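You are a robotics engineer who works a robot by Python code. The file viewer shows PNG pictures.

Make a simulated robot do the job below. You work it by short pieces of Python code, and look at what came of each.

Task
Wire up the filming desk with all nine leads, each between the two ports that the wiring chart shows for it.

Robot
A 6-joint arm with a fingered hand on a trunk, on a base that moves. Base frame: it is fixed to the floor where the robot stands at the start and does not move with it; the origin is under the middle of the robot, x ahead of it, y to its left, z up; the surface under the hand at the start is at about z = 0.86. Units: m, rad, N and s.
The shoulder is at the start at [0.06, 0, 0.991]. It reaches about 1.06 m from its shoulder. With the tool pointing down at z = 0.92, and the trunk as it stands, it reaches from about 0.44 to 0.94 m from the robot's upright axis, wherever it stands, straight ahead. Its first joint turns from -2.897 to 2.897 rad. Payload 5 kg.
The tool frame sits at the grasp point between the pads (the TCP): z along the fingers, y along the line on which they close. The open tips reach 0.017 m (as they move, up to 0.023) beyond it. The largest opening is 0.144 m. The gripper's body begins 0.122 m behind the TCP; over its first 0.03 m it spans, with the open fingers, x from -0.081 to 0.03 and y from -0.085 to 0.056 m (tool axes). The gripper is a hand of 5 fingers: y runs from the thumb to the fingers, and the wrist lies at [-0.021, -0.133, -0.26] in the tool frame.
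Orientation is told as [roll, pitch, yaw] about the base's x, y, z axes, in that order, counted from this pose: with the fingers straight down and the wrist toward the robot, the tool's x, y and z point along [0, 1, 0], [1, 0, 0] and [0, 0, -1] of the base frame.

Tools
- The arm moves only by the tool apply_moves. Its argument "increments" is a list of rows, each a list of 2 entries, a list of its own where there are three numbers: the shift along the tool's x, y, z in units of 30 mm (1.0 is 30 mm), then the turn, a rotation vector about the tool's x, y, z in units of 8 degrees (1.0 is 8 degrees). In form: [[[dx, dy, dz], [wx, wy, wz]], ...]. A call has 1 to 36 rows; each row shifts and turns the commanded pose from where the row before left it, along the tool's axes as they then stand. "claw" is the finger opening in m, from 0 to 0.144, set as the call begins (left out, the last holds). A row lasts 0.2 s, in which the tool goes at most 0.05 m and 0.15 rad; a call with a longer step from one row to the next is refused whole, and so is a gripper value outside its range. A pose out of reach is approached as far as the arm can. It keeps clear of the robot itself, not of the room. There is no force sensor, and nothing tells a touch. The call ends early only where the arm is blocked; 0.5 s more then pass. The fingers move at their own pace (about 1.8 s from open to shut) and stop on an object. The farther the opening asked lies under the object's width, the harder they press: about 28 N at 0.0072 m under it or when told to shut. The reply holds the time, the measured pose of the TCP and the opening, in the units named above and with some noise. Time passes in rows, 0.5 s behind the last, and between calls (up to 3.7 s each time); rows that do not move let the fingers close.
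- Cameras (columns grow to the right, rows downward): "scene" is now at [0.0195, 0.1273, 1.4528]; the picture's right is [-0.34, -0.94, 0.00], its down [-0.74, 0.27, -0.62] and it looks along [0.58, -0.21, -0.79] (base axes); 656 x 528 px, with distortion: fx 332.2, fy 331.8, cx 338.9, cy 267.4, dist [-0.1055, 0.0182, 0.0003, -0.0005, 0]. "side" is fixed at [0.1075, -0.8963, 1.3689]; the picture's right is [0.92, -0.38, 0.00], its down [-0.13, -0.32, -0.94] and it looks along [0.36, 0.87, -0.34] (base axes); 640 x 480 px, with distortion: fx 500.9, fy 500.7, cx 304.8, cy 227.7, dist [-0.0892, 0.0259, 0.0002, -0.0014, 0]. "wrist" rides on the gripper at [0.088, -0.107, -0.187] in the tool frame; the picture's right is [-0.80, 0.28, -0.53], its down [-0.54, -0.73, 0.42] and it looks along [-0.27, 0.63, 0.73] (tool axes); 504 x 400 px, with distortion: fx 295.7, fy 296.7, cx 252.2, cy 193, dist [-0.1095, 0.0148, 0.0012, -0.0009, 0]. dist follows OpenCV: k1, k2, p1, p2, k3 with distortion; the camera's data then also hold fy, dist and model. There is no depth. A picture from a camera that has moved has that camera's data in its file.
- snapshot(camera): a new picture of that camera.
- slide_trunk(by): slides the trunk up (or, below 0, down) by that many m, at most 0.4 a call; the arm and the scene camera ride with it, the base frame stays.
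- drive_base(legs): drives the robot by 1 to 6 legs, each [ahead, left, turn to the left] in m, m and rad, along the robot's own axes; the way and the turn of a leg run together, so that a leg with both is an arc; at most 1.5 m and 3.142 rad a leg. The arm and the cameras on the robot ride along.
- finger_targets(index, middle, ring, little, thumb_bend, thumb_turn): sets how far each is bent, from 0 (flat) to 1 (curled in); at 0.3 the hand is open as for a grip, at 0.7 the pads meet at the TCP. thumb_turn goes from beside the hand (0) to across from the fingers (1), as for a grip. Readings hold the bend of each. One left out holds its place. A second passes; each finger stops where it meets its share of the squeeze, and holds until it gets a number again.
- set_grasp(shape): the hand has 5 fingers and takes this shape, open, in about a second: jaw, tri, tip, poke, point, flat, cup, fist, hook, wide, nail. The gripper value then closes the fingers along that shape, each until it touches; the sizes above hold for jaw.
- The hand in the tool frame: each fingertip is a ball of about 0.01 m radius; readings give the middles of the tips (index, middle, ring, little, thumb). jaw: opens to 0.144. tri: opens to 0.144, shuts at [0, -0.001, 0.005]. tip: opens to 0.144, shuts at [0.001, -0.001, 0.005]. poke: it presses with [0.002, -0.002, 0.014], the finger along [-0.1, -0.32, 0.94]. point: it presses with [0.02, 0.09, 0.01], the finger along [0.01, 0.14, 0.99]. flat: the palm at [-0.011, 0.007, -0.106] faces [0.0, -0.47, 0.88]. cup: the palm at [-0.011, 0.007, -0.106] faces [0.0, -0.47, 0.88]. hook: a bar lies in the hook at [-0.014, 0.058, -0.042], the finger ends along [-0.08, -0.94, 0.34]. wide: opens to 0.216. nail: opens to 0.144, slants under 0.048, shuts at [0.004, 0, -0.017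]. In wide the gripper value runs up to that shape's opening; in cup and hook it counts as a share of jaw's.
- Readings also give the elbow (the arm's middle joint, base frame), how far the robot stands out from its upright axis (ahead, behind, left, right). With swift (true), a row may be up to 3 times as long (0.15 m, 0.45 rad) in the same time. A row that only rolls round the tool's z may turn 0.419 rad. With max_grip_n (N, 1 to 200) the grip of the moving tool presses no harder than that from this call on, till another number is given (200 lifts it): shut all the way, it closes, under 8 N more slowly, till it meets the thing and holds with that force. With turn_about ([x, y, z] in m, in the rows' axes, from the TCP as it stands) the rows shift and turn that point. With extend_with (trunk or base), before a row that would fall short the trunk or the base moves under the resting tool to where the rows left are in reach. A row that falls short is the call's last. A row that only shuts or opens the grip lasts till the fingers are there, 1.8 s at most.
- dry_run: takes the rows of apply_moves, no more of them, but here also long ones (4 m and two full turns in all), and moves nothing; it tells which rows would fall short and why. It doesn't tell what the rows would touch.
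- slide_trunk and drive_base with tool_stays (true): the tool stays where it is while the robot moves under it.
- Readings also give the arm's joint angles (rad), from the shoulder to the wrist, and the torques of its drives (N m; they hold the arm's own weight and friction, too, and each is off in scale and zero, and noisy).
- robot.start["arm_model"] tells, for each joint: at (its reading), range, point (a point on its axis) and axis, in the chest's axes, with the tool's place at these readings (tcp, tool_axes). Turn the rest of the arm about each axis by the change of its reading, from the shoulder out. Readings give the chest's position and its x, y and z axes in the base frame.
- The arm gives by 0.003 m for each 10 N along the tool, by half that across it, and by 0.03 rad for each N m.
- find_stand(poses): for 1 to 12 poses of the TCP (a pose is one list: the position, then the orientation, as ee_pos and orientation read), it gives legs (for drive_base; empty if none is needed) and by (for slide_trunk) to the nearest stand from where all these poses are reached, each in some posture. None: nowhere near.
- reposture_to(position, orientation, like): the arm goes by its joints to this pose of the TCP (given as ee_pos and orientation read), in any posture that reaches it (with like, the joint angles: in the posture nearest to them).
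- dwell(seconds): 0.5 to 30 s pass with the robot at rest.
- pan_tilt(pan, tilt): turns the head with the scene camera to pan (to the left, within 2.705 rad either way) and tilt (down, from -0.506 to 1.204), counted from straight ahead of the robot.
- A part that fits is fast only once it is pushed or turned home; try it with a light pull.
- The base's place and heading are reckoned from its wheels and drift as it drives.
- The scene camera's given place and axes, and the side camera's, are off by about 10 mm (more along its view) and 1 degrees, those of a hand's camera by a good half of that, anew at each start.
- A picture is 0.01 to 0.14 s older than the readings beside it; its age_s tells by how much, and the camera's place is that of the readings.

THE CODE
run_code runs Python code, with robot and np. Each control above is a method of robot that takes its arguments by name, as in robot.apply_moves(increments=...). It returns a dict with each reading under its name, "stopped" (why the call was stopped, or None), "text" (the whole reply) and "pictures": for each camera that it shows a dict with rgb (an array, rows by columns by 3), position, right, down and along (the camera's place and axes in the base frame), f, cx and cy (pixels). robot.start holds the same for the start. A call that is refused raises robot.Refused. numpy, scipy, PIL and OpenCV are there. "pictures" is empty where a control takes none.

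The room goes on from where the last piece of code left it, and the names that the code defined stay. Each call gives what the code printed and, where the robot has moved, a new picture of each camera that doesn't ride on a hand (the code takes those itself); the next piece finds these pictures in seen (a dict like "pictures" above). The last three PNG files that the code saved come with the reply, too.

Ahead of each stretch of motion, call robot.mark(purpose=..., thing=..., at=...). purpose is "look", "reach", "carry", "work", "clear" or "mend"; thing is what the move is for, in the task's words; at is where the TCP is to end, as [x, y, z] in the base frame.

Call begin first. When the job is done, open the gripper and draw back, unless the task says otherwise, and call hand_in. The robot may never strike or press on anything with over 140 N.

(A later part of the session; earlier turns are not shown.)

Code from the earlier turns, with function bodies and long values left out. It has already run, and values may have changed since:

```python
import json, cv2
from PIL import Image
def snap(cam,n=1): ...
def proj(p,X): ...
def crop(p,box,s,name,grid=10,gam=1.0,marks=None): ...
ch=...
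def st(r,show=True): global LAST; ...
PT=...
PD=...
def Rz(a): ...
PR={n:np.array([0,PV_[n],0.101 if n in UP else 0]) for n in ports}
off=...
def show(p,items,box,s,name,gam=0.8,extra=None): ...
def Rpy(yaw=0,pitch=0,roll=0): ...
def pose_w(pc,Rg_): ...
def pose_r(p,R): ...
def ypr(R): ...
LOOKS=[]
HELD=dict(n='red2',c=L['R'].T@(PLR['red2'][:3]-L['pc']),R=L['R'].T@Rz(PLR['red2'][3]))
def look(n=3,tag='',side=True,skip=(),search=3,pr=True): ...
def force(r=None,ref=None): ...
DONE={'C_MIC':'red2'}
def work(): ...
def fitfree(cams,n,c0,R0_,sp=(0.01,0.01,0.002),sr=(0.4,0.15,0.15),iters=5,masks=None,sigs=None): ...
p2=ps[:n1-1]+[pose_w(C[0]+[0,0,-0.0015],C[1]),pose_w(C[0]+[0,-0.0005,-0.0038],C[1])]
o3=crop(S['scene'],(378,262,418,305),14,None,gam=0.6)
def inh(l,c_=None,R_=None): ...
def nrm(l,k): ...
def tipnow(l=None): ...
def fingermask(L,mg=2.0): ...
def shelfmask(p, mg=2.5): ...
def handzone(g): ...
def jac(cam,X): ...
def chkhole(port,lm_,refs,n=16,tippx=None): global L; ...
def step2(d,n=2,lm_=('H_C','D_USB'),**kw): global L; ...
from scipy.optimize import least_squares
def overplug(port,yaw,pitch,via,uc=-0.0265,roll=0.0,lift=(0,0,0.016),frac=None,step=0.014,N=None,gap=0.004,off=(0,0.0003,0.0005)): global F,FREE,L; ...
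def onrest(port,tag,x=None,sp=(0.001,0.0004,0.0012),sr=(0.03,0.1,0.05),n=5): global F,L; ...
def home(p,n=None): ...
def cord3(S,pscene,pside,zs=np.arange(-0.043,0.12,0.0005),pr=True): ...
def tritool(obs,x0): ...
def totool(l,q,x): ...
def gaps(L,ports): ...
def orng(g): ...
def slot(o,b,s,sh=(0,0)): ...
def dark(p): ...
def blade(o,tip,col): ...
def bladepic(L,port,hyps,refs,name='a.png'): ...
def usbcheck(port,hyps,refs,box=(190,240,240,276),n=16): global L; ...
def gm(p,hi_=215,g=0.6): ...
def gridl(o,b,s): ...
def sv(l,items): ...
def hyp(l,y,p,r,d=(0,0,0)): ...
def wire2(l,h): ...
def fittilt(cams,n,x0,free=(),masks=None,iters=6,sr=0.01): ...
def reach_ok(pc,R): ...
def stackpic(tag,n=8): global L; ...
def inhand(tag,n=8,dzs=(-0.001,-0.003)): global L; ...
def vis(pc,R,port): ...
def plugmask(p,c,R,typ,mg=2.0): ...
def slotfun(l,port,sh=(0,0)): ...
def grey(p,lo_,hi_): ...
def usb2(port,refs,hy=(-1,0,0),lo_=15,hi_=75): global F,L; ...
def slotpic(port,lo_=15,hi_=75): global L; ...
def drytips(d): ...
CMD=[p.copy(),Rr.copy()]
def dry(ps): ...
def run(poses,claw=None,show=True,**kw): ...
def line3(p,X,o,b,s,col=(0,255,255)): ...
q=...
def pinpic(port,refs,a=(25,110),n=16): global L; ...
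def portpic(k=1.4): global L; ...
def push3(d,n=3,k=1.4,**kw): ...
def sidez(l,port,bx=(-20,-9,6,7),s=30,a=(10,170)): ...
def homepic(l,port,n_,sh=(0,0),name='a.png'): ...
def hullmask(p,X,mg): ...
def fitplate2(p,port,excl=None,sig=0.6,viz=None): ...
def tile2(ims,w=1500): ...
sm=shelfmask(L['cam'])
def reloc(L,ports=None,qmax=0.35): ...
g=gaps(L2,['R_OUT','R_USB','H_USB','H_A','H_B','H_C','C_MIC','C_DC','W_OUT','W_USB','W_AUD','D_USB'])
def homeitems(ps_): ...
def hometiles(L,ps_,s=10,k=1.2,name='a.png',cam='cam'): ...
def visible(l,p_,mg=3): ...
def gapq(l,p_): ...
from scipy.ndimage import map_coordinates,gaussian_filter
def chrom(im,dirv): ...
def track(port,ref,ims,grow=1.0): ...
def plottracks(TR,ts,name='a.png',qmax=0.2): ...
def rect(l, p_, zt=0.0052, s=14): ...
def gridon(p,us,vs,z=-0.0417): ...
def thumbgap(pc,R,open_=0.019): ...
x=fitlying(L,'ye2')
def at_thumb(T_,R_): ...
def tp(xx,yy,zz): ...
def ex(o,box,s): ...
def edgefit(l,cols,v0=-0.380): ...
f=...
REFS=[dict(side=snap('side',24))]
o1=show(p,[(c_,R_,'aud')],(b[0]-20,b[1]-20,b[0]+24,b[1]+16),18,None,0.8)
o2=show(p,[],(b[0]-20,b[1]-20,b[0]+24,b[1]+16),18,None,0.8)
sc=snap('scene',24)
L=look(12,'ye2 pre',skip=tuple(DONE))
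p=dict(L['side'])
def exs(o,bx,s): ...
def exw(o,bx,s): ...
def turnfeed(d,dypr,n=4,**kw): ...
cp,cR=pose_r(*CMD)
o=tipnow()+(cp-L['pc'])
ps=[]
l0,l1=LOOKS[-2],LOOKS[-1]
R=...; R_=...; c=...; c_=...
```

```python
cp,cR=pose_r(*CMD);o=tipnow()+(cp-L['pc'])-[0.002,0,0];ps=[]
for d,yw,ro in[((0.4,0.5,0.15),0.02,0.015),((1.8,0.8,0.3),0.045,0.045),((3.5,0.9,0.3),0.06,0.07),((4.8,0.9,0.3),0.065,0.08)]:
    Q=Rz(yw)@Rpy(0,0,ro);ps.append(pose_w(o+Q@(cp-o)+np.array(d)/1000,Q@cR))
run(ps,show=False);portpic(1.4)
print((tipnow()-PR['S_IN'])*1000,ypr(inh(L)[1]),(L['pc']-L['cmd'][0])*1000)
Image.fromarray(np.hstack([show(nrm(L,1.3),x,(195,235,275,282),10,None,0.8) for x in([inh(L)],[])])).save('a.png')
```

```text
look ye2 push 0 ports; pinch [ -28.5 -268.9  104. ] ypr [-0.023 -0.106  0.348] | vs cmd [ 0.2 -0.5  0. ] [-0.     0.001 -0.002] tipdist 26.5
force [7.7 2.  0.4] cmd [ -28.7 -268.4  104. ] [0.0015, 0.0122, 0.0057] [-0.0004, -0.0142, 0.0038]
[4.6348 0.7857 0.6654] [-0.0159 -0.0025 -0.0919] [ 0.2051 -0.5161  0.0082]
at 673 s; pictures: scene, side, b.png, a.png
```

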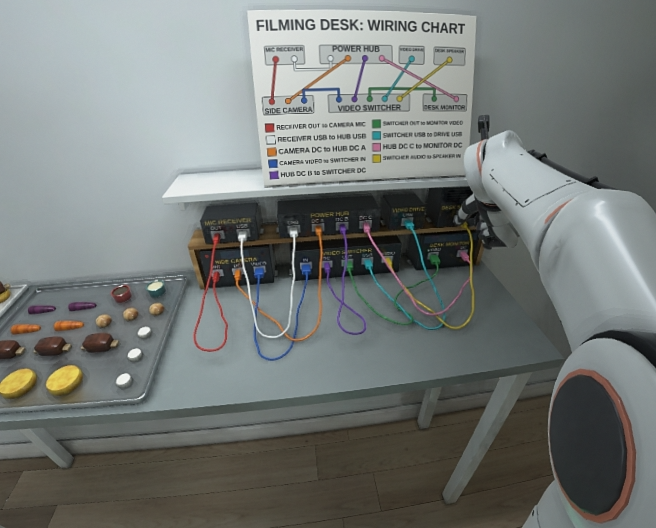

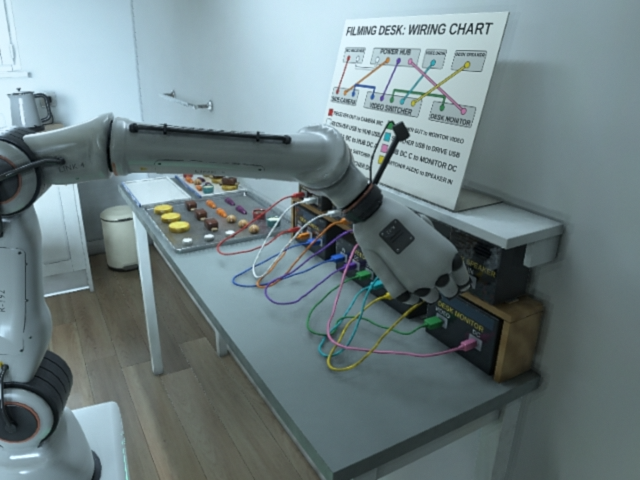

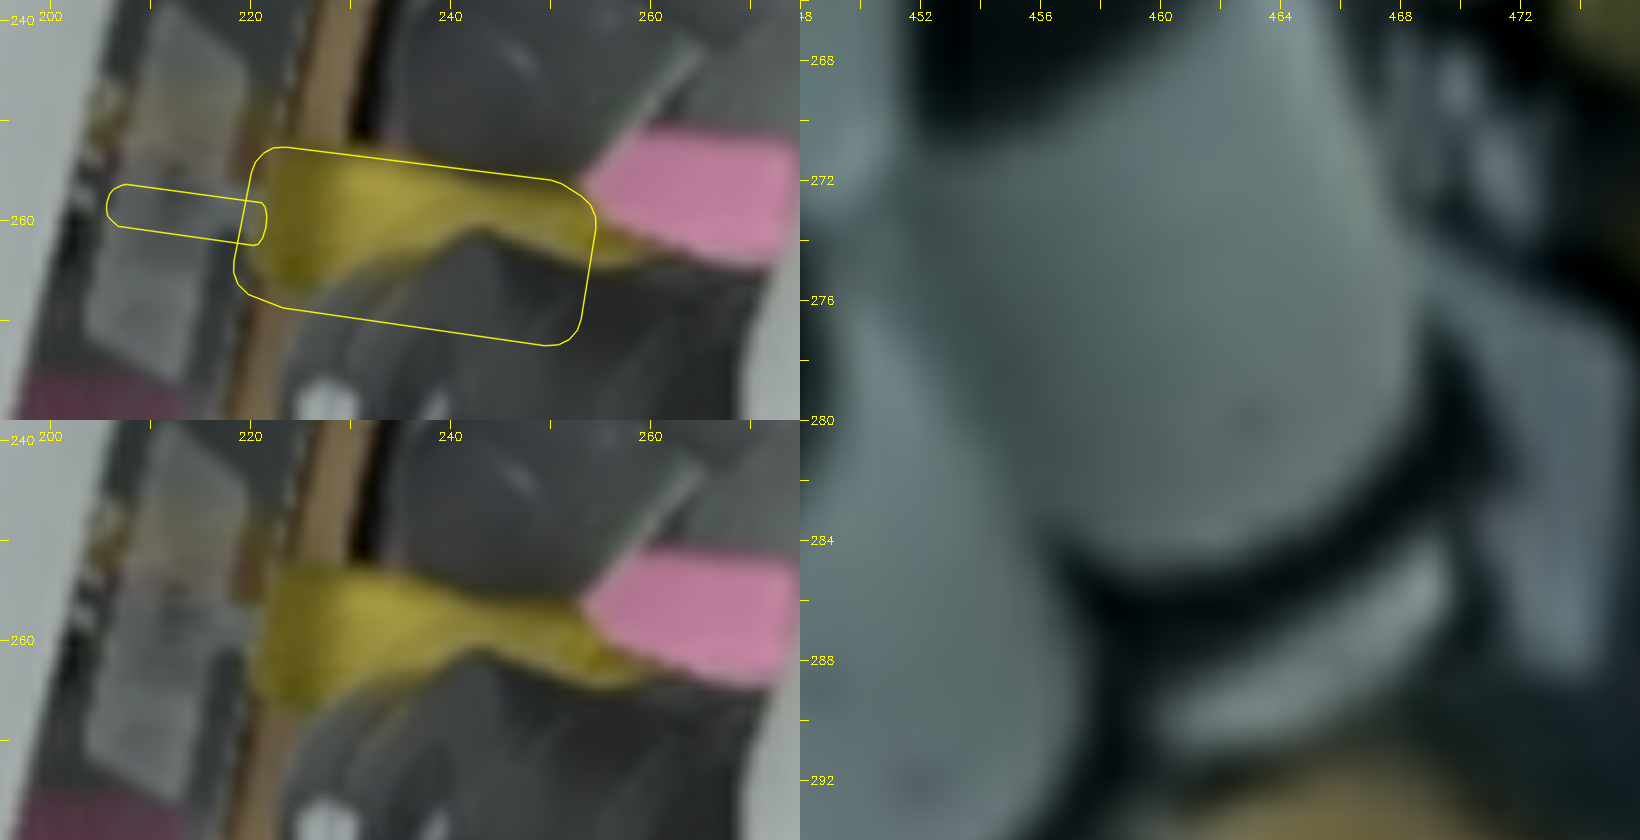

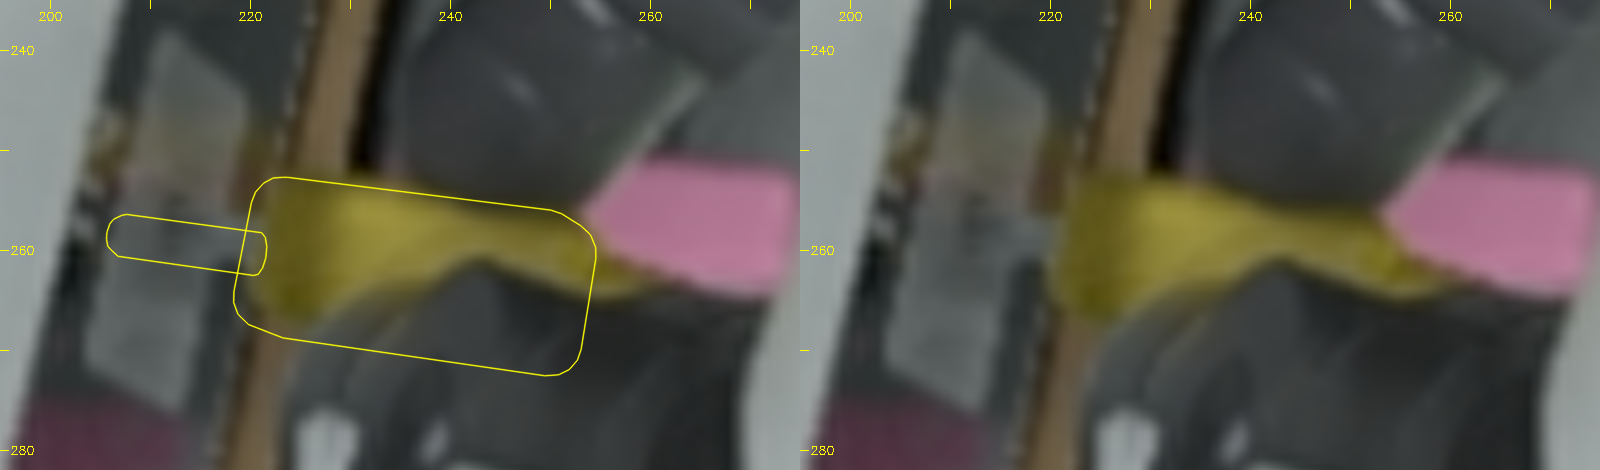

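```python
push3((5.5,-0.2,-0.4),n=3,k=1.6)
print((tipnow()-PR['S_IN'])*1000,ypr(inh(L)[1]),(L['pc']-L['cmd'][0])*1000)
Image.fromarray(np.vstack([np.hstack([show(nrm(l,1.6),x,(200,238,266,278),12,None,0.8) for x in([inh(l)],[])]) for l in LOOKS[-2:]])).save('b.png')
```

```text
look ye2 push 0 ports; pinch [ -24.8 -271.3  105. ] ypr [-0.024 -0.104  0.347] | vs cmd [-1.6 -2.8  1.4] [-0.002  0.003 -0.002] tipdist 26.5
force [10.6  2.5 -0.5] cmd [ -23.2 -268.6  103.6] [0.0015, 0.0122, 0.0057] [-0.0008, -0.0141, 0.0035]
[ 8.2821 -1.7539  1.5841] [-0.0178 -0.0013 -0.0928] [-1.6441 -2.7903  1.3644]
at 674 s; pictures: scene, side, b.png
```

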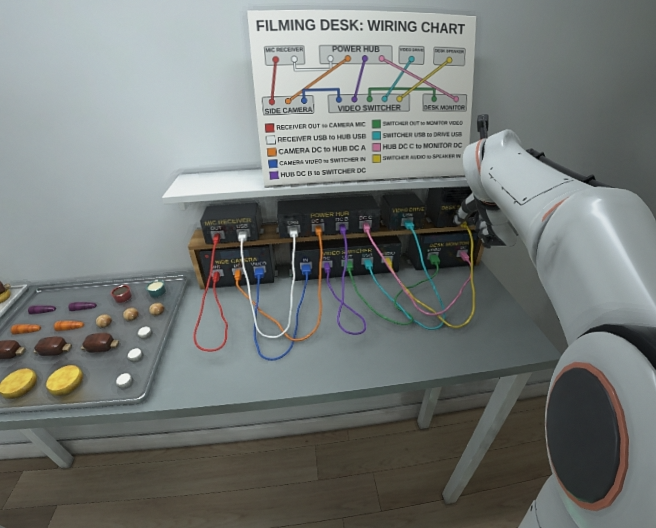

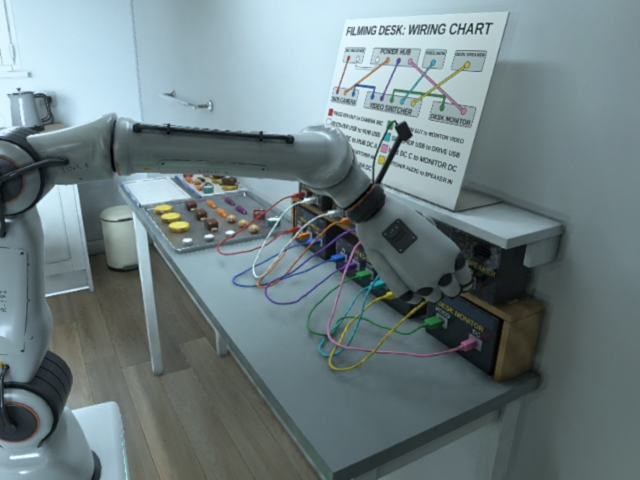

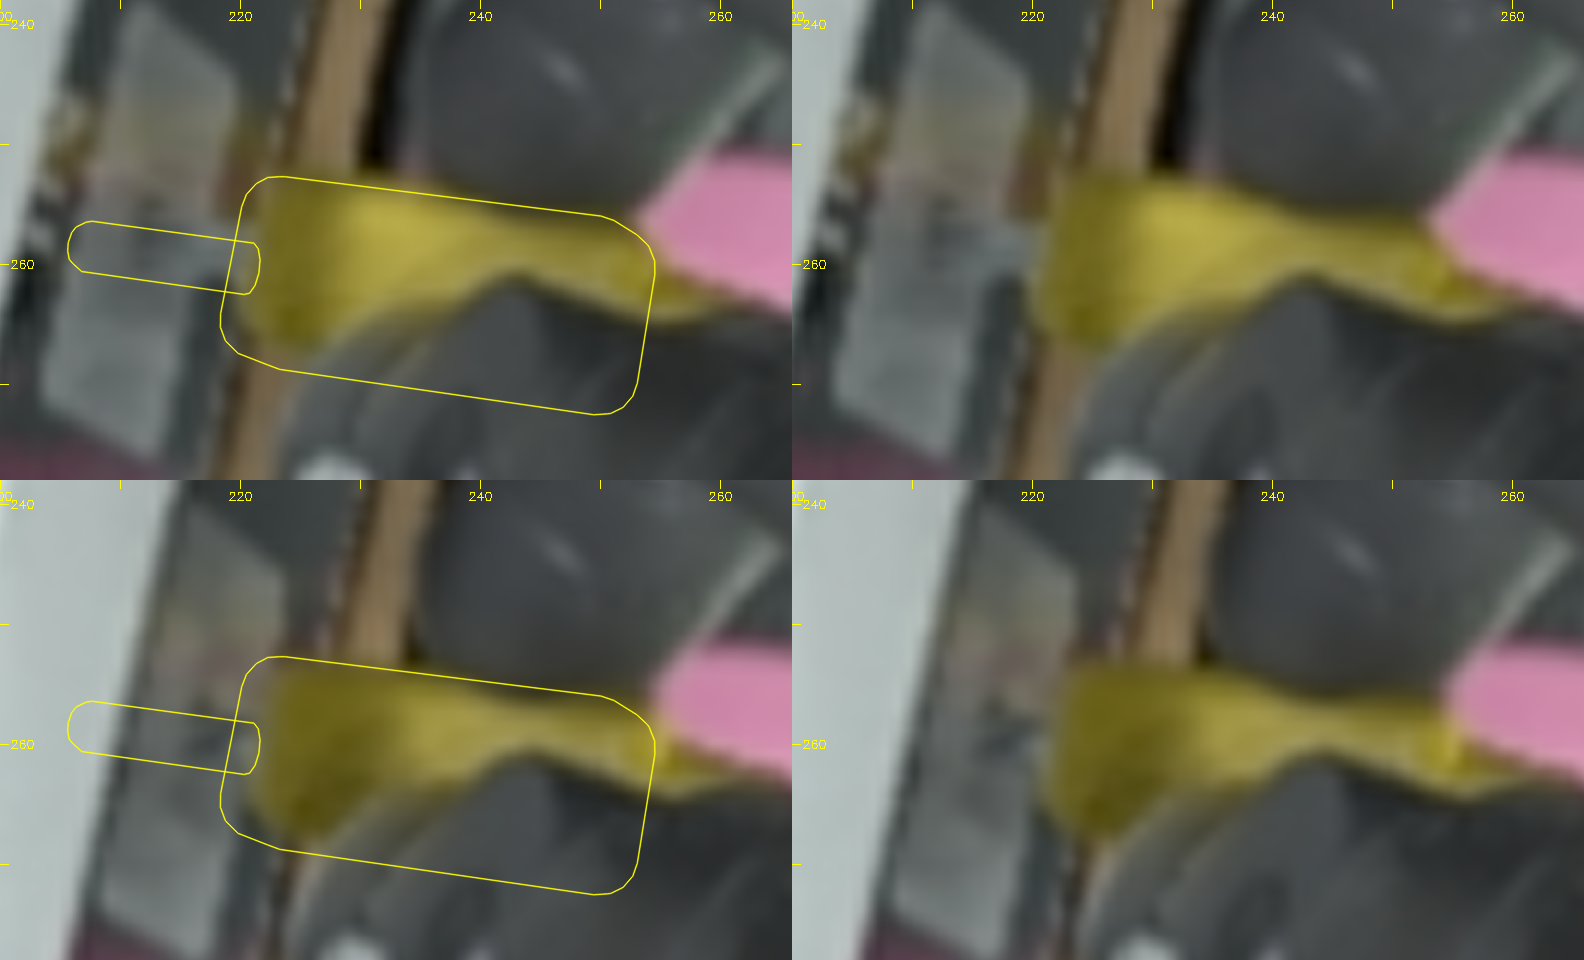

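```python
push3((6,0.3,-0.6),n=3,k=1.6)
print((tipnow()-PR['S_IN'])*1000,ypr(inh(L)[1]),(L['pc']-L['cmd'][0])*1000)
def two(): Image.fromarray(np.vstack([np.hstack([show(nrm(l,1.6),x,(200,238,266,278),12,None,0.8) for x in([inh(l)],[])]) for l in LOOKS[-2:]])).save('b.png')
two()
```

```text
look ye2 push 0 ports; pinch [ -22.1 -270.9  104.3] ypr [-0.024 -0.103  0.348] | vs cmd [-4.9 -2.7  1.3] [-0.002  0.003 -0.001] tipdist 24.7
force [16.9  2.3 -2.1] cmd [ -17.2 -268.3  103. ] [0.0015, 0.0122, 0.0057] [-0.0012, -0.0122, 0.0034]
[10.9958 -1.3504  0.908 ] [-0.0178 -0.0004 -0.0914] [-4.9281 -2.6903  1.3206]
at 675 s; pictures: scene, side, b.png
```

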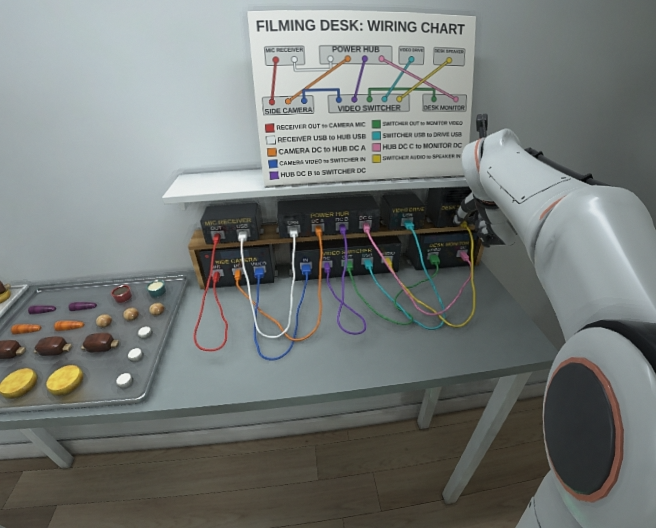

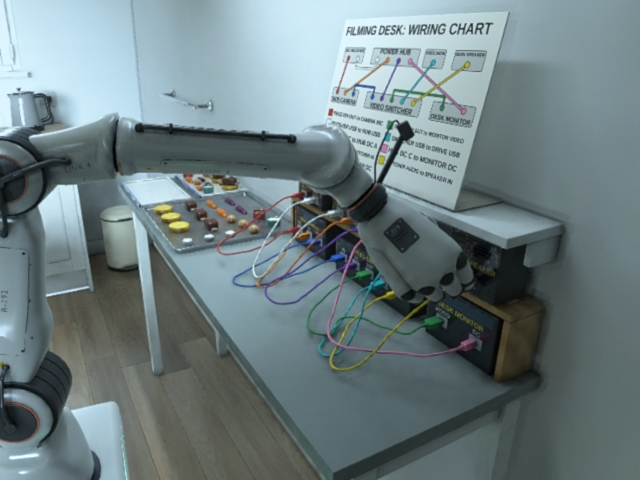

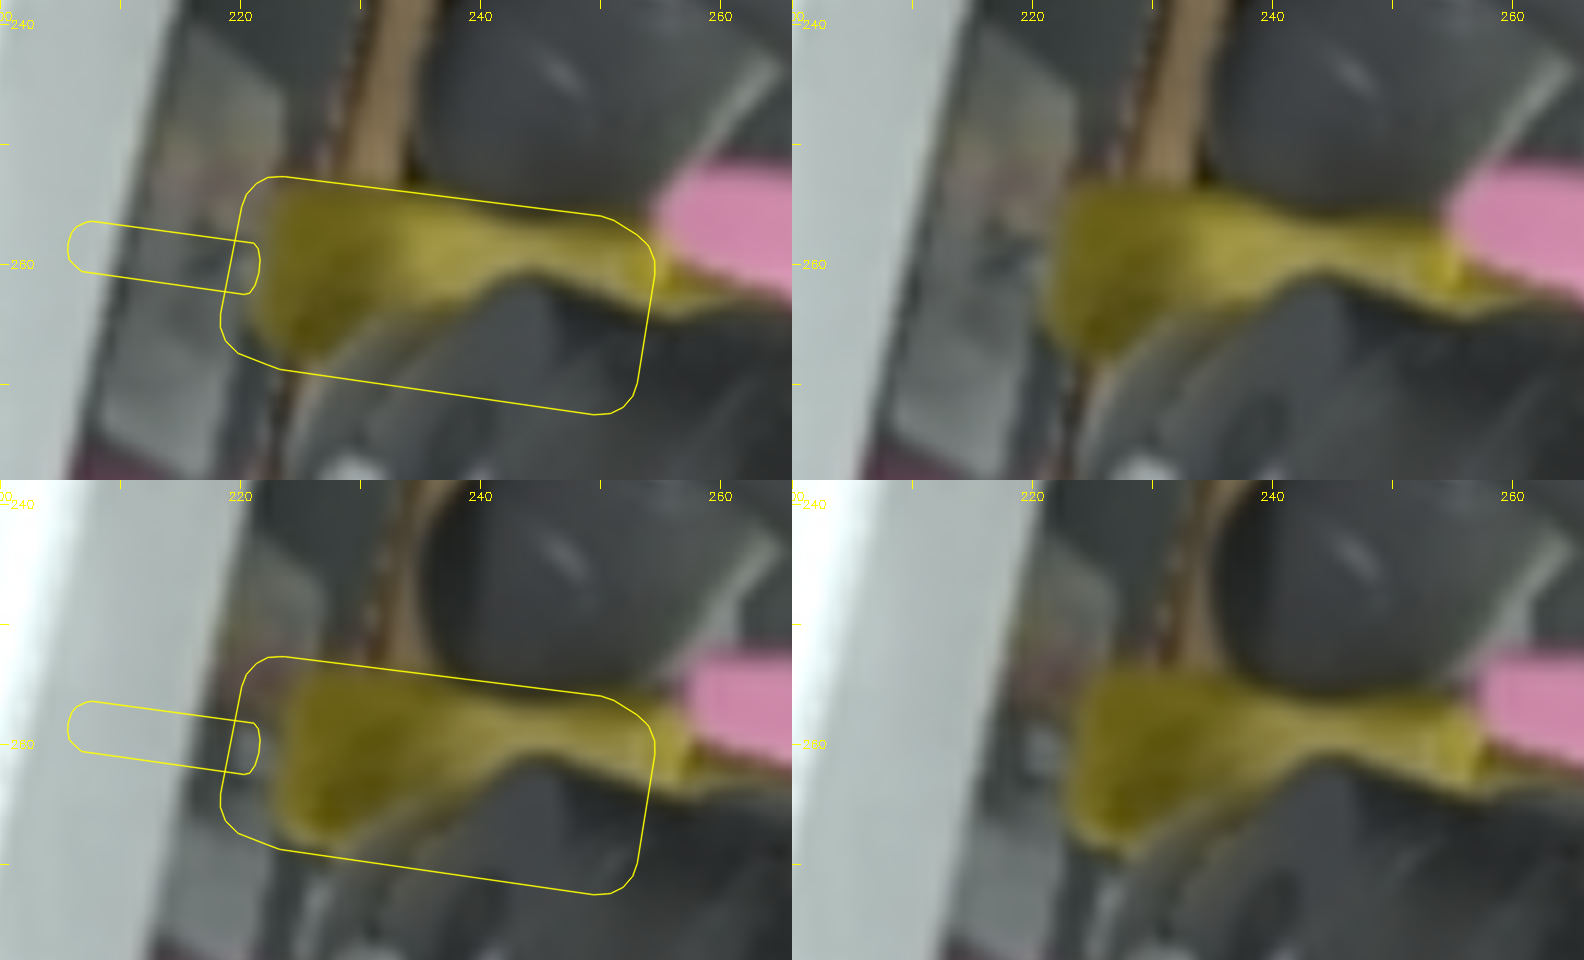

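```python
i0=[i for i,l in enumerate(LOOKS) if l['tag']=='red1 zoom'][-1]
for l in LOOKS[i0:i0+7]: print(l['tag'],force(l['r'],LOOKS[i0]['r']),(l['cmd'][0]*1000).round(1),(l['pc']*1000).round(1))
L=look(40,'ye2 bind',skip=tuple(DONE)+('S_IN',));print(force())
p=L['cam'];sm=shelfmask(p);f=fitplate2(p,'S_IN',excl=lambda g:sm(g)|handzone(g));print(f and f['off'])
q=nrm(L,1.6);off=f['off'] if f else np.zeros(2);q['cx']=q['cx']+off[0];q['cy']=q['cy']+off[1]
x=(PR['S_IN']-[0.01385+0.0043,0,0],Rpy(0,0,-0.09),'aud')
o1=show(q,[x],(205,238,271,278),12,None,0.8);o2=show(q,[],(205,238,271,278),12,None,0.8)
p2=dict(p);p2['cx']+=off[0];p2['cy']+=off[1]
c,R=fitfree([p2],'ye2',x[0],x[1],sp=(0.01,0.01,0.0002),sr=(0.4,0.01,0.05),masks=[fingermask(L,0.5)])
o3=show(q,[(c,R,'aud')],(205,238,271,278),12,None,0.8)
g=dict(q);ch=p['rgb'].astype(float);g['rgb']=np.repeat(np.clip(((ch[...,0]+ch[...,1])/2-ch[...,2])/(ch.mean(2)+10)*250,0,255)[...,None],3,2)
o4=show(g,[x],(205,238,271,278),12,None,1.0)
Image.fromarray(np.vstack([np.hstack([o1,o2]),np.hstack([o3,o4])])).save('a.png')
sc=snap('scene',32);Image.fromarray(crop(sc,np.array((448,204,488,238),float),20,None,gam=0.6)).save('b.png')
```

```text
red1 zoom [0. 0. 0.] [-33.4 285.4  99.5] [-33.6 284.1  98.8]
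red1 push [ 6.1  1.5 -0.1] [-27.3 286.6  99.8] [-29.1 285.7 101.2]
red1 push [12.2  1.6 -2.3] [-20.8 286.6  99. ] [-26.4 285.5 101.4]
red1 push [14.4  0.8 -4. ] [-14.8 286.3  98.6] [-21.8 288.1 103.2]
red1 push [16.4  0.5 -4.5] [-11.6 286.3  98.4] [-19.2 286.1 102.2]
red1 push [20.4  1.1 -5.7] [ -9.1 286.3  98.3] [-16.5 288.  104.4]
red1 pull [-4.9 -4.  -4.3] [-22.1 285.8 100.5] [-20.8 285.5 100.8]
look ye2 bind 0 ports; pinch [ -22.1 -270.9  104.3] ypr [-0.024 -0.103  0.348] | vs cmd [-4.9 -2.7  1.3] [-0.002  0.003 -0.001] tipdist 24.7
[16.9  2.3 -2.1]
Traceback (most recent call last):
  File "code574", line 4, in <module>
    p=L['cam'];sm=shelfmask(p);f=fitplate2(p,'S_IN',excl=lambda g:sm(g)|handzone(g));print(f and f['off'])
                                 ~~~~~~~~~^^^^^^^^^^^^^^^^^^^^^^^^^^^^^^^^^^^^^^^^^^
  File "code537", line 6, in fitplate2
    X=PR[port];typ=PT[port];d=PD[typ];c=proj(p,X)[0];dm=DIM[ptype(DONE[port])]
                                                                  ~~~~^^^^^^
KeyError: 'S_IN'
at 675 s; pictures: none, as the robot has not moved
```

```python
DONE['S_IN']='ye2'
try:
    p=L['cam'];sm=shelfmask(p);f=fitplate2(p,'S_IN',excl=lambda g:sm(g)|handzone(g));print(f and f['off'])
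finally: DONE.pop('S_IN')
q=nrm(L,1.6);off=f['off'] if f else np.zeros(2);q['cx']=q['cx']+off[0];q['cy']=q['cy']+off[1]
x=(PR['S_IN']-[0.01385+0.0043,0,0],Rpy(0,0,-0.09),'aud')
print(PD[PT['S_IN']])
def exq(o,bx,s):
    d=PD[PT['S_IN']];X=PR['S_IN']+np.array([[0,a*d[0]/2,b*d[1]/2] for a,b in[(-1,-1),(1,-1),(1,1),(-1,1)]]) if max(np.abs(d[:2]))>0.02 else PR['S_IN']+np.array([[0,a*d[0],b*d[1]] for a,b in[(-1,-1),(1,-1),(1,1),(-1,1)]])
    cv2.polylines(o,[((proj(q,X)-bx[:2])*s).round().astype(np.int32)],True,(0,255,0),1);cv2.drawMarker(o,tuple(((proj(q,PR['S_IN'])[0]-bx[:2])*s).round().astype(int)),(0,255,0),0,12,1)
o1=show(q,[x],(205,238,271,280),12,None,0.8,exq);o2=show(q,[],(205,238,271,280),12,None,0.8)
p2=dict(p);p2['cx']+=off[0];p2['cy']+=off[1]
c,R=fitfree([p2],'ye2',x[0],x[1],sp=(0.01,0.01,0.0002),sr=(0.4,0.01,0.05),masks=[fingermask(L,0.5)])
o3=show(q,[(c,R,'aud')],(205,238,271,280),12,None,0.8)
g=dict(q);ch=p['rgb'].astype(float);g['rgb']=np.repeat(np.clip(((ch[...,0]+ch[...,1])/2-ch[...,2])/(ch.mean(2)+10)*250,0,255)[...,None],3,2)
o4=show(g,[x],(205,238,271,280),12,None,1.0)
Image.fromarray(np.vstack([np.hstack([o1,o2]),np.hstack([o3,o4])])).save('a.png')
sc=snap('scene',32);Image.fromarray(crop(sc,np.array((448,204,488,238),float),20,None,gam=0.6)).save('b.png')
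```

```text
[ 0.725  -2.2122]
[0.0142, 0.0103, 0.0025, 0.0025]
ye2 c [ -18.7 -271.1  101. ] ypr [ 0.124  0.012 -0.083] sd [0.29 0.39 0.2  0.04 0.01 0.05] cost/n 2.8
at 675 s; pictures: a.png, b.png
```

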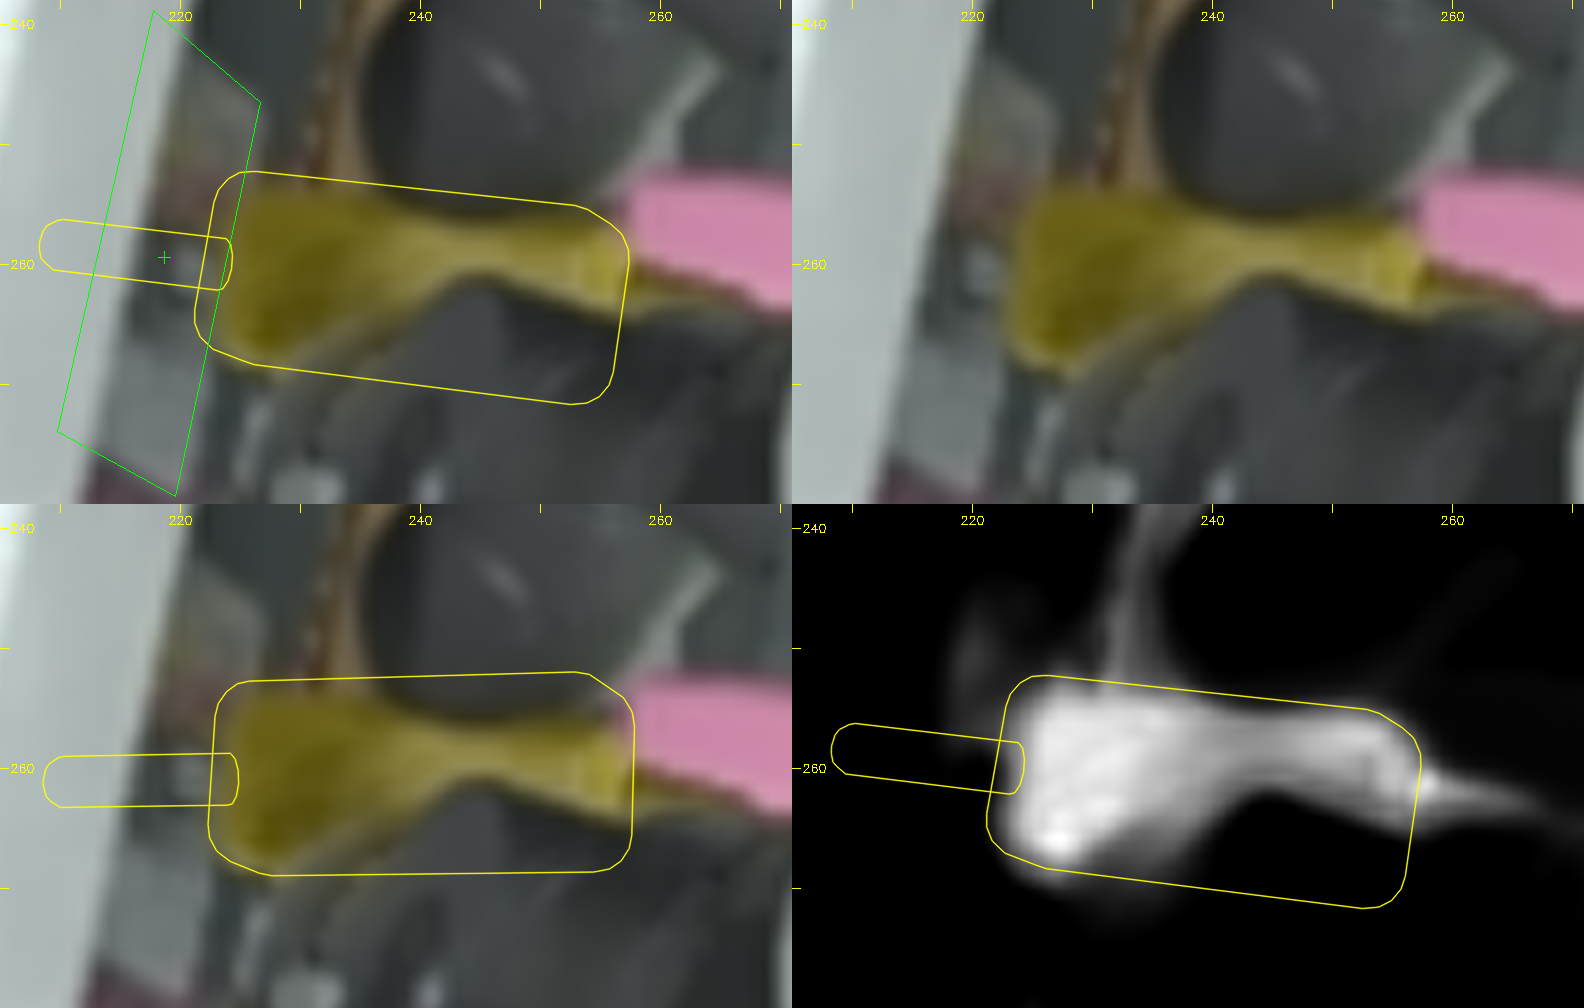

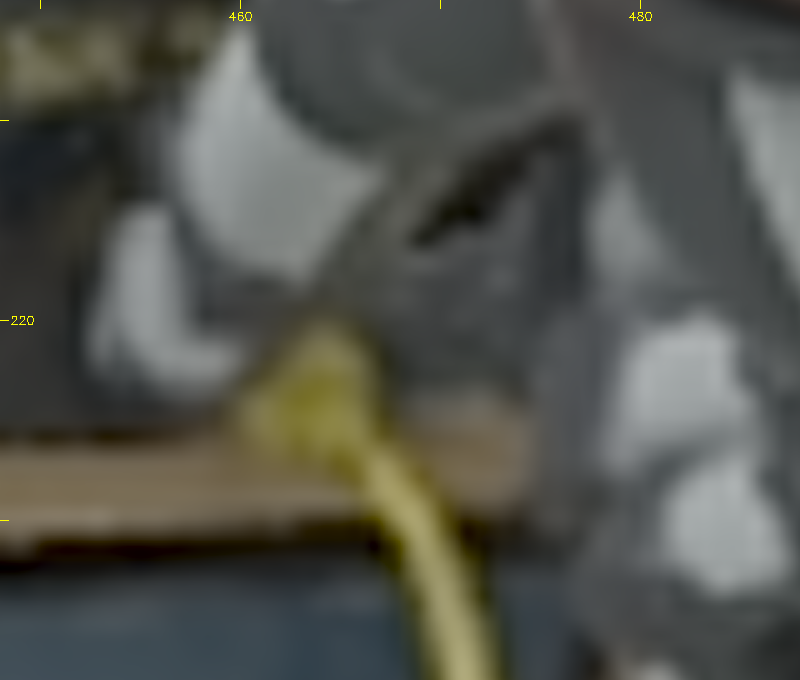

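```python
push3((4.5,0.4,-0.4),n=3,k=1.6,claw=0.0,max_grip_n=19)
print((L['pc']-L['cmd'][0])*1000)
def depthpic(ls):
    os_=[]
    for l in ls:
        DONE['S_IN']='ye2'
        try: p=l['cam'];sm=shelfmask(p);f=fitplate2(p,'S_IN',excl=lambda g:sm(g)|handzone(g))
        finally: DONE.pop('S_IN')
        q=nrm(l,1.6);off=f['off'] if f else np.zeros(2);q['cx']=q['cx']+off[0];q['cy']=q['cy']+off[1];print('off',off.round(2))
        x=(PR['S_IN']-[0.01385+0.0002,0,0],Rpy(0,0,-0.09),'aud')
        def exq(o,bx,s):
            d=PD[PT['S_IN']];X=PR['S_IN']+np.array([[0,a*d[0],b*d[1]] for a,b in[(-1,-1),(1,-1),(1,1),(-1,1)]])
            cv2.polylines(o,[((proj(q,X)-bx[:2])*s).round().astype(np.int32)],True,(0,255,0),1)
        os_.append(np.hstack([show(q,[x],(205,238,271,280),12,None,0.8,exq),show(q,[],(205,238,271,280),12,None,0.8)]))
    Image.fromarray(np.vstack(os_)).save('b.png')
depthpic(LOOKS[-2:])
```

```text
look ye2 push 0 ports; pinch [ -17.7 -268.6  104.4] ypr [-0.024 -0.104  0.347] | vs cmd [-5.  -0.7  1.8] [-0.002  0.003 -0.002] tipdist 24.7
force [17.4  2.8 -2.2] cmd [ -12.7 -267.9  102.6] [0.0015, 0.0122, 0.0057] [-0.0012, -0.0122, 0.0034]
[-5.0221 -0.7147  1.7809]
off [ 0.73 -2.21]
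off [0. 0.]
at 676 s; pictures: scene, side, b.png
```

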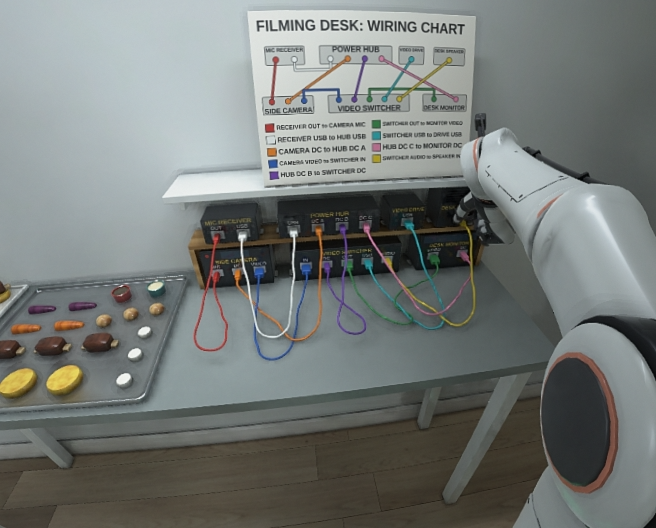

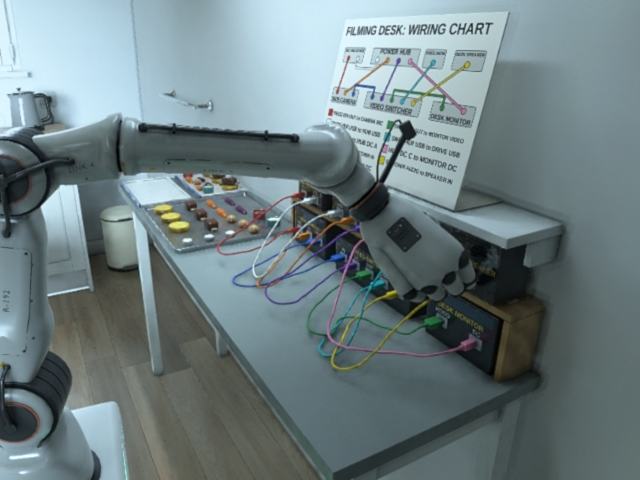

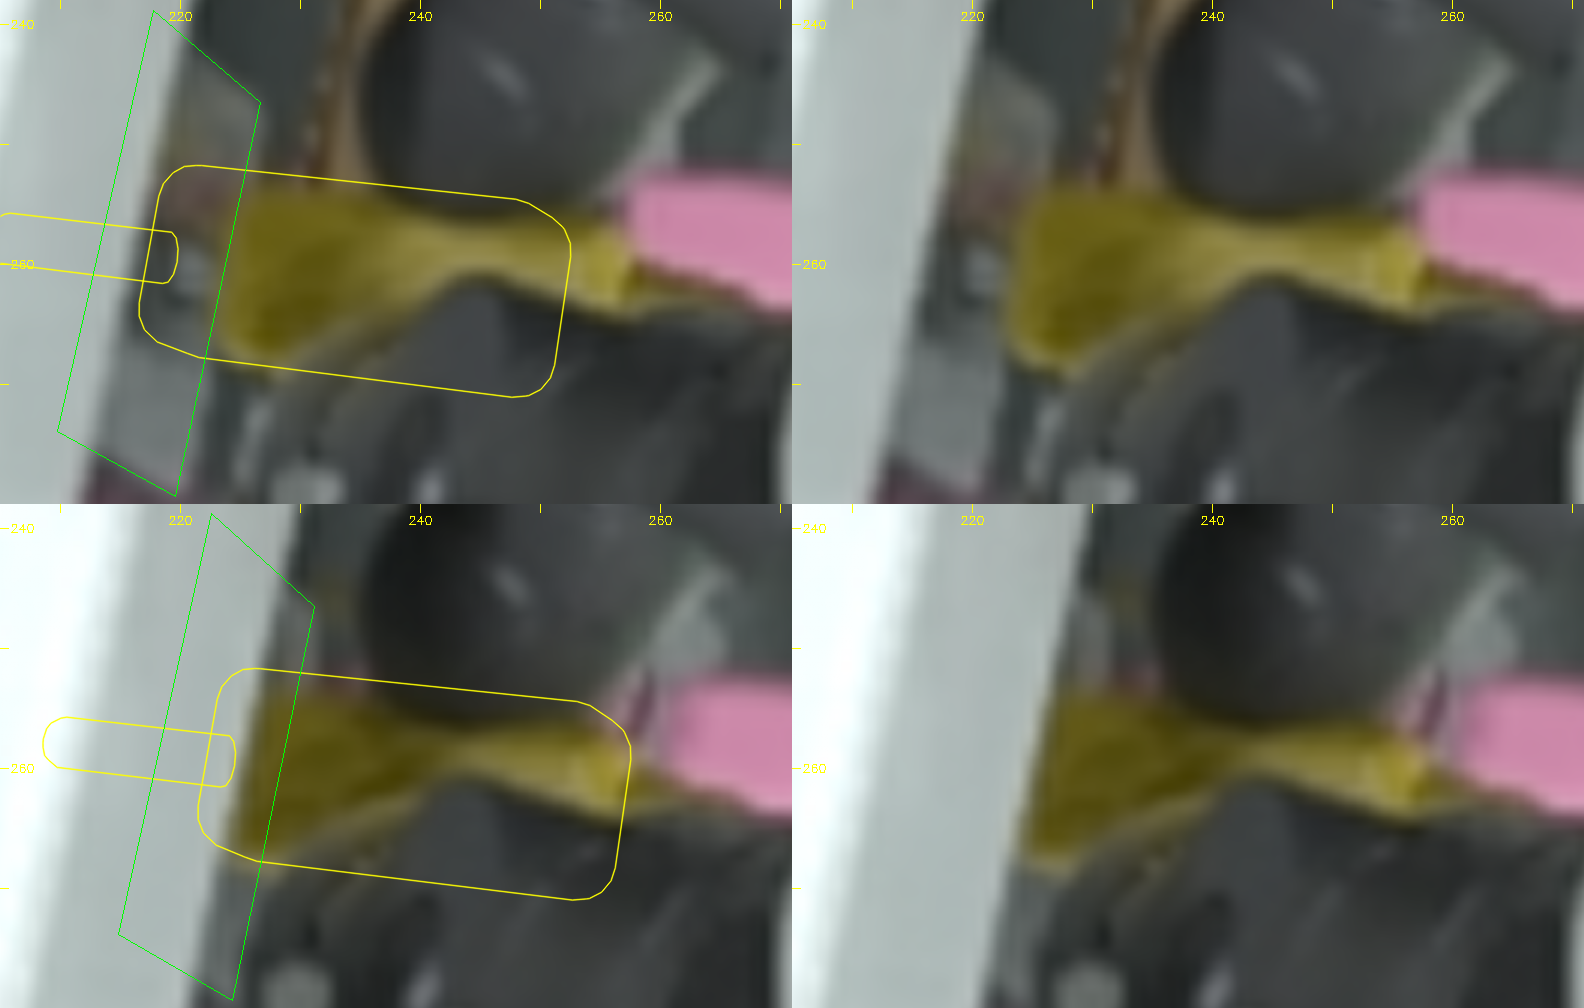

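```python
push3((3.0,0.0,-0.2),n=2,k=1.6)
print((L['pc']-L['cmd'][0])*1000)
def ab(ls,k=1.6,box=(208,225,274,295)):
    Image.fromarray(np.hstack([show(nrm(l,k),[],box,12,None,0.8) for l in ls])).save('b.png')
ab(LOOKS[-2:])
def shelfx(l,ys=(230,240,275,285,295)):
    g=l['cam']['rgb'].astype(float).mean(2);out=[]
    for y in ys:
        r_=g[y-1:y+2,205:245].mean(0);d=-np.gradient(r_);thr=r_[-1]
        cand=[i for i in range(2,38) if d[i]>=d[i-1] and d[i]>=d[i+1] and d[i]>12];i=cand[-1] if cand and r_[cand[-1]-2]>90 else (max(cand,key=lambda i:d[i]) if cand else 2)
        w=np.clip(d[i-2:i+3],0,None);out.append(205+i+(w*np.arange(-2,3)).sum()/w.sum())
    return np.round(out,2)
for l in LOOKS[-4:]: print(l['tag'],shelfx(l))
```

```text
look ye2 push 0 ports; pinch [ -15.8 -269.5  106. ] ypr [-0.026 -0.105  0.348] | vs cmd [-6.2 -1.6  3.6] [-0.004  0.002 -0.001] tipdist 26.4
force [20.6  3.  -3.8] cmd [  -9.7 -267.9  102.4] [0.0015, 0.0122, 0.0057] [-0.0043, -0.0135, 0.0046]
[-6.158  -1.6049  3.6152]
ye2 push [222.79 220.49 212.34 210.44 208.26]
ye2 bind [222.79 220.49 212.35 210.45 208.26]
ye2 push [231.38 229.28 221.79 219.56 217.47]
ye2 push [235.9  234.01 226.94 224.54 222.43]
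at 676 s; pictures: scene, side, b.png
```

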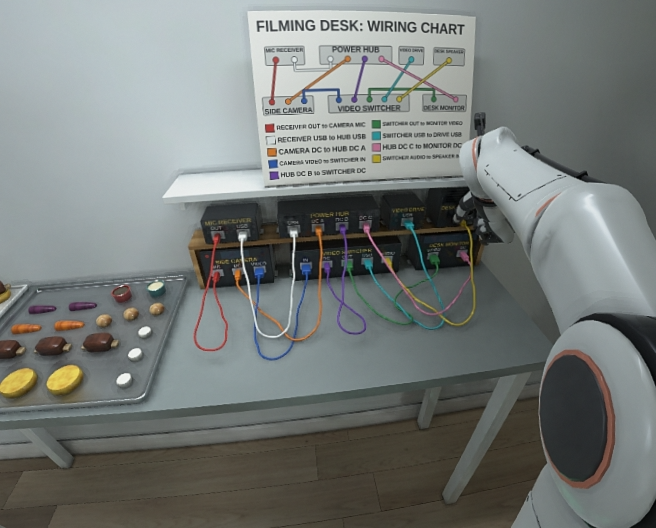

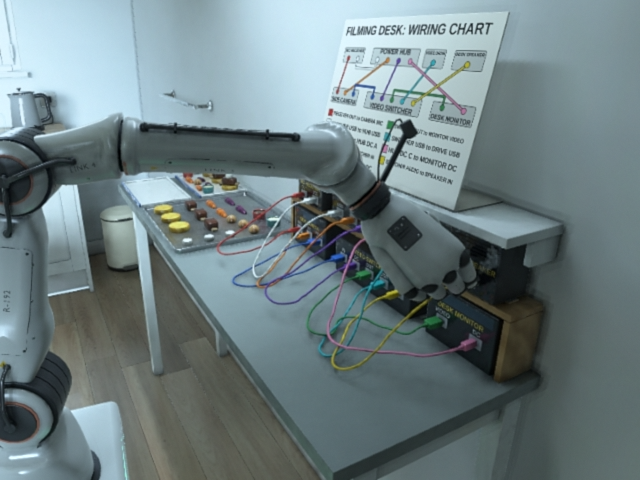

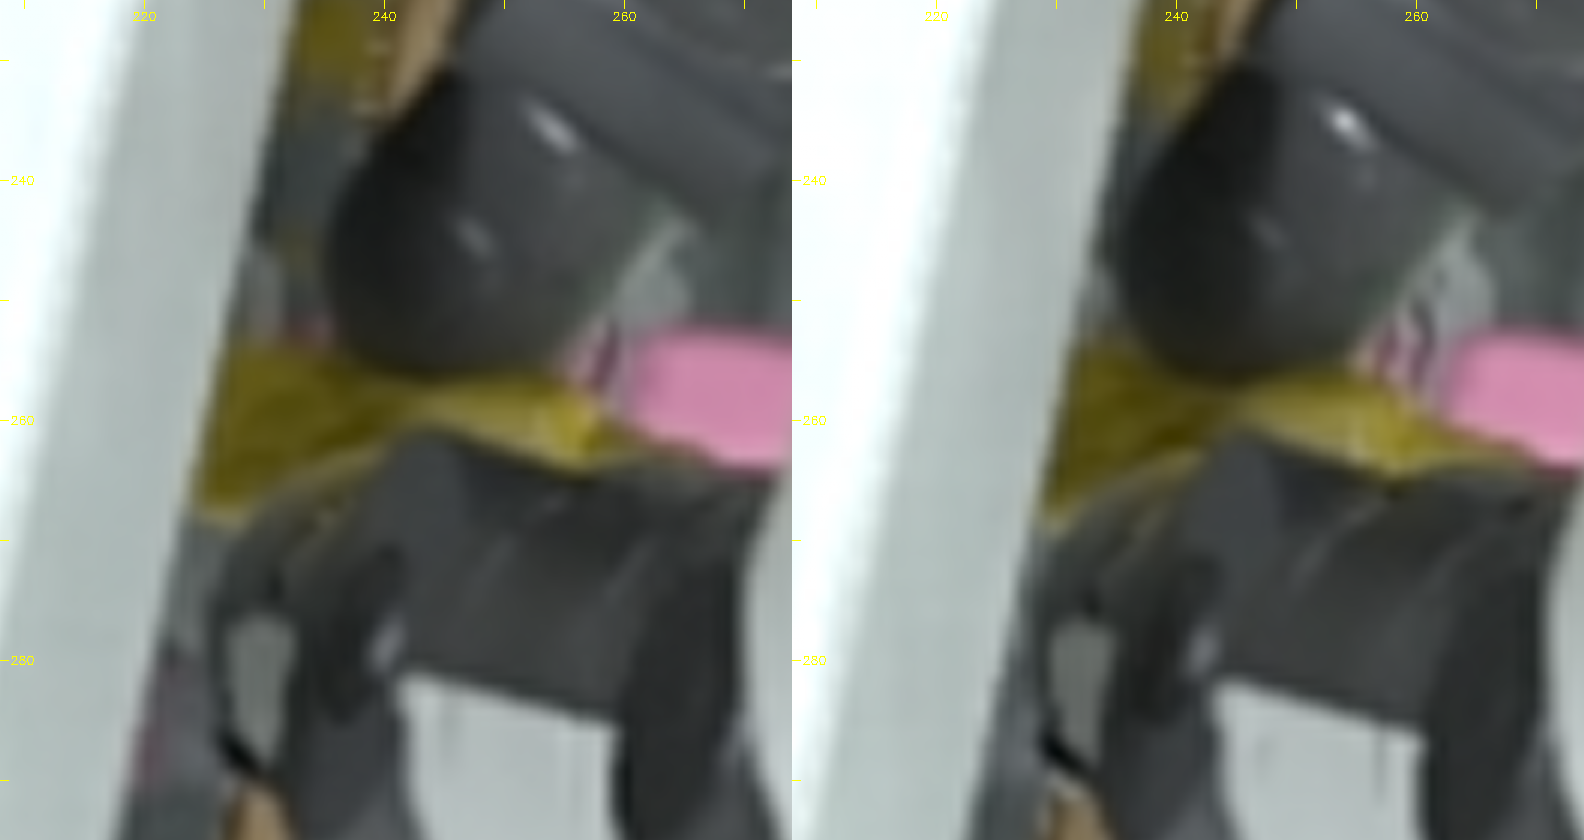

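```python
push3((2.2,0.0,-0.2),n=2,k=1.6)
print((L['pc']-L['cmd'][0])*1000)
ls=[look(32,'ye2 home',skip=tuple(DONE)+('S_IN',),pr=False)]
ab([LOOKS[-3],ls[0]])
def reg(l0,l1,box,fn=lambda im:im.astype(float)):
    a=fn(l0['cam']['rgb']);b=fn(l1['cam']['rgb']);a=a.reshape(a.shape[:2]+(-1,));b=b.reshape(a.shape);yy,xx=np.mgrid[box[1]:box[3],box[0]:box[2]]
    def rs(x):
        o=[]
        for k in range(a.shape[2]):
            v=map_coordinates(b[...,k],[yy+x[1],xx+x[0]],order=3).ravel();M=np.c_[v,np.ones(len(v))];t=a[box[1]:box[3],box[0]:box[2],k].ravel();o.append(M@np.linalg.lstsq(M,t,rcond=None)[0]-t)
        return np.r_[np.concatenate(o),x[1]*3]
    return least_squares(rs,[1.0,0.0],max_nfev=15).x.round(2)
S_=[l for l in LOOKS[-6:] if l['tag'] in('ye2 push','ye2 home')]
for a_,b_ in zip(S_[:-1],S_[1:]): print(a_['tag'],b_['tag'],'shelf',(shelfx(b_)-shelfx(a_)).mean().round(2),'pink',reg(a_,b_,(261,251,270,259)),'rear',reg(a_,b_,(251,257,258,263)))
```

```text
look ye2 push 0 ports; pinch [ -14.5 -270.6  108.5] ypr [-0.026 -0.104  0.348] | vs cmd [-7.1 -2.7  6.3] [-0.004  0.003 -0.001] tipdist 25.2
force [22.8  2.8 -4.8] cmd [  -7.5 -267.9  102.2] [0.0015, 0.0122, 0.0057] [-0.0052, -0.0119, 0.0025]
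[-7.0606 -2.7151  6.2747]
ye2 push ye2 push shelf 9.03 pink [3.52 0.16] rear [0.04 0.19]
ye2 push ye2 push shelf 4.87 pink [1.88 0.25] rear [ 2.17 -0.01]
ye2 push ye2 push shelf 4.38 pink [1.83 0.36] rear [1.72 0.45]
ye2 push ye2 home shelf 0.0 pink [-0.    0.01] rear [ 0. -0.]
at 677 s; pictures: scene, side, b.png
```

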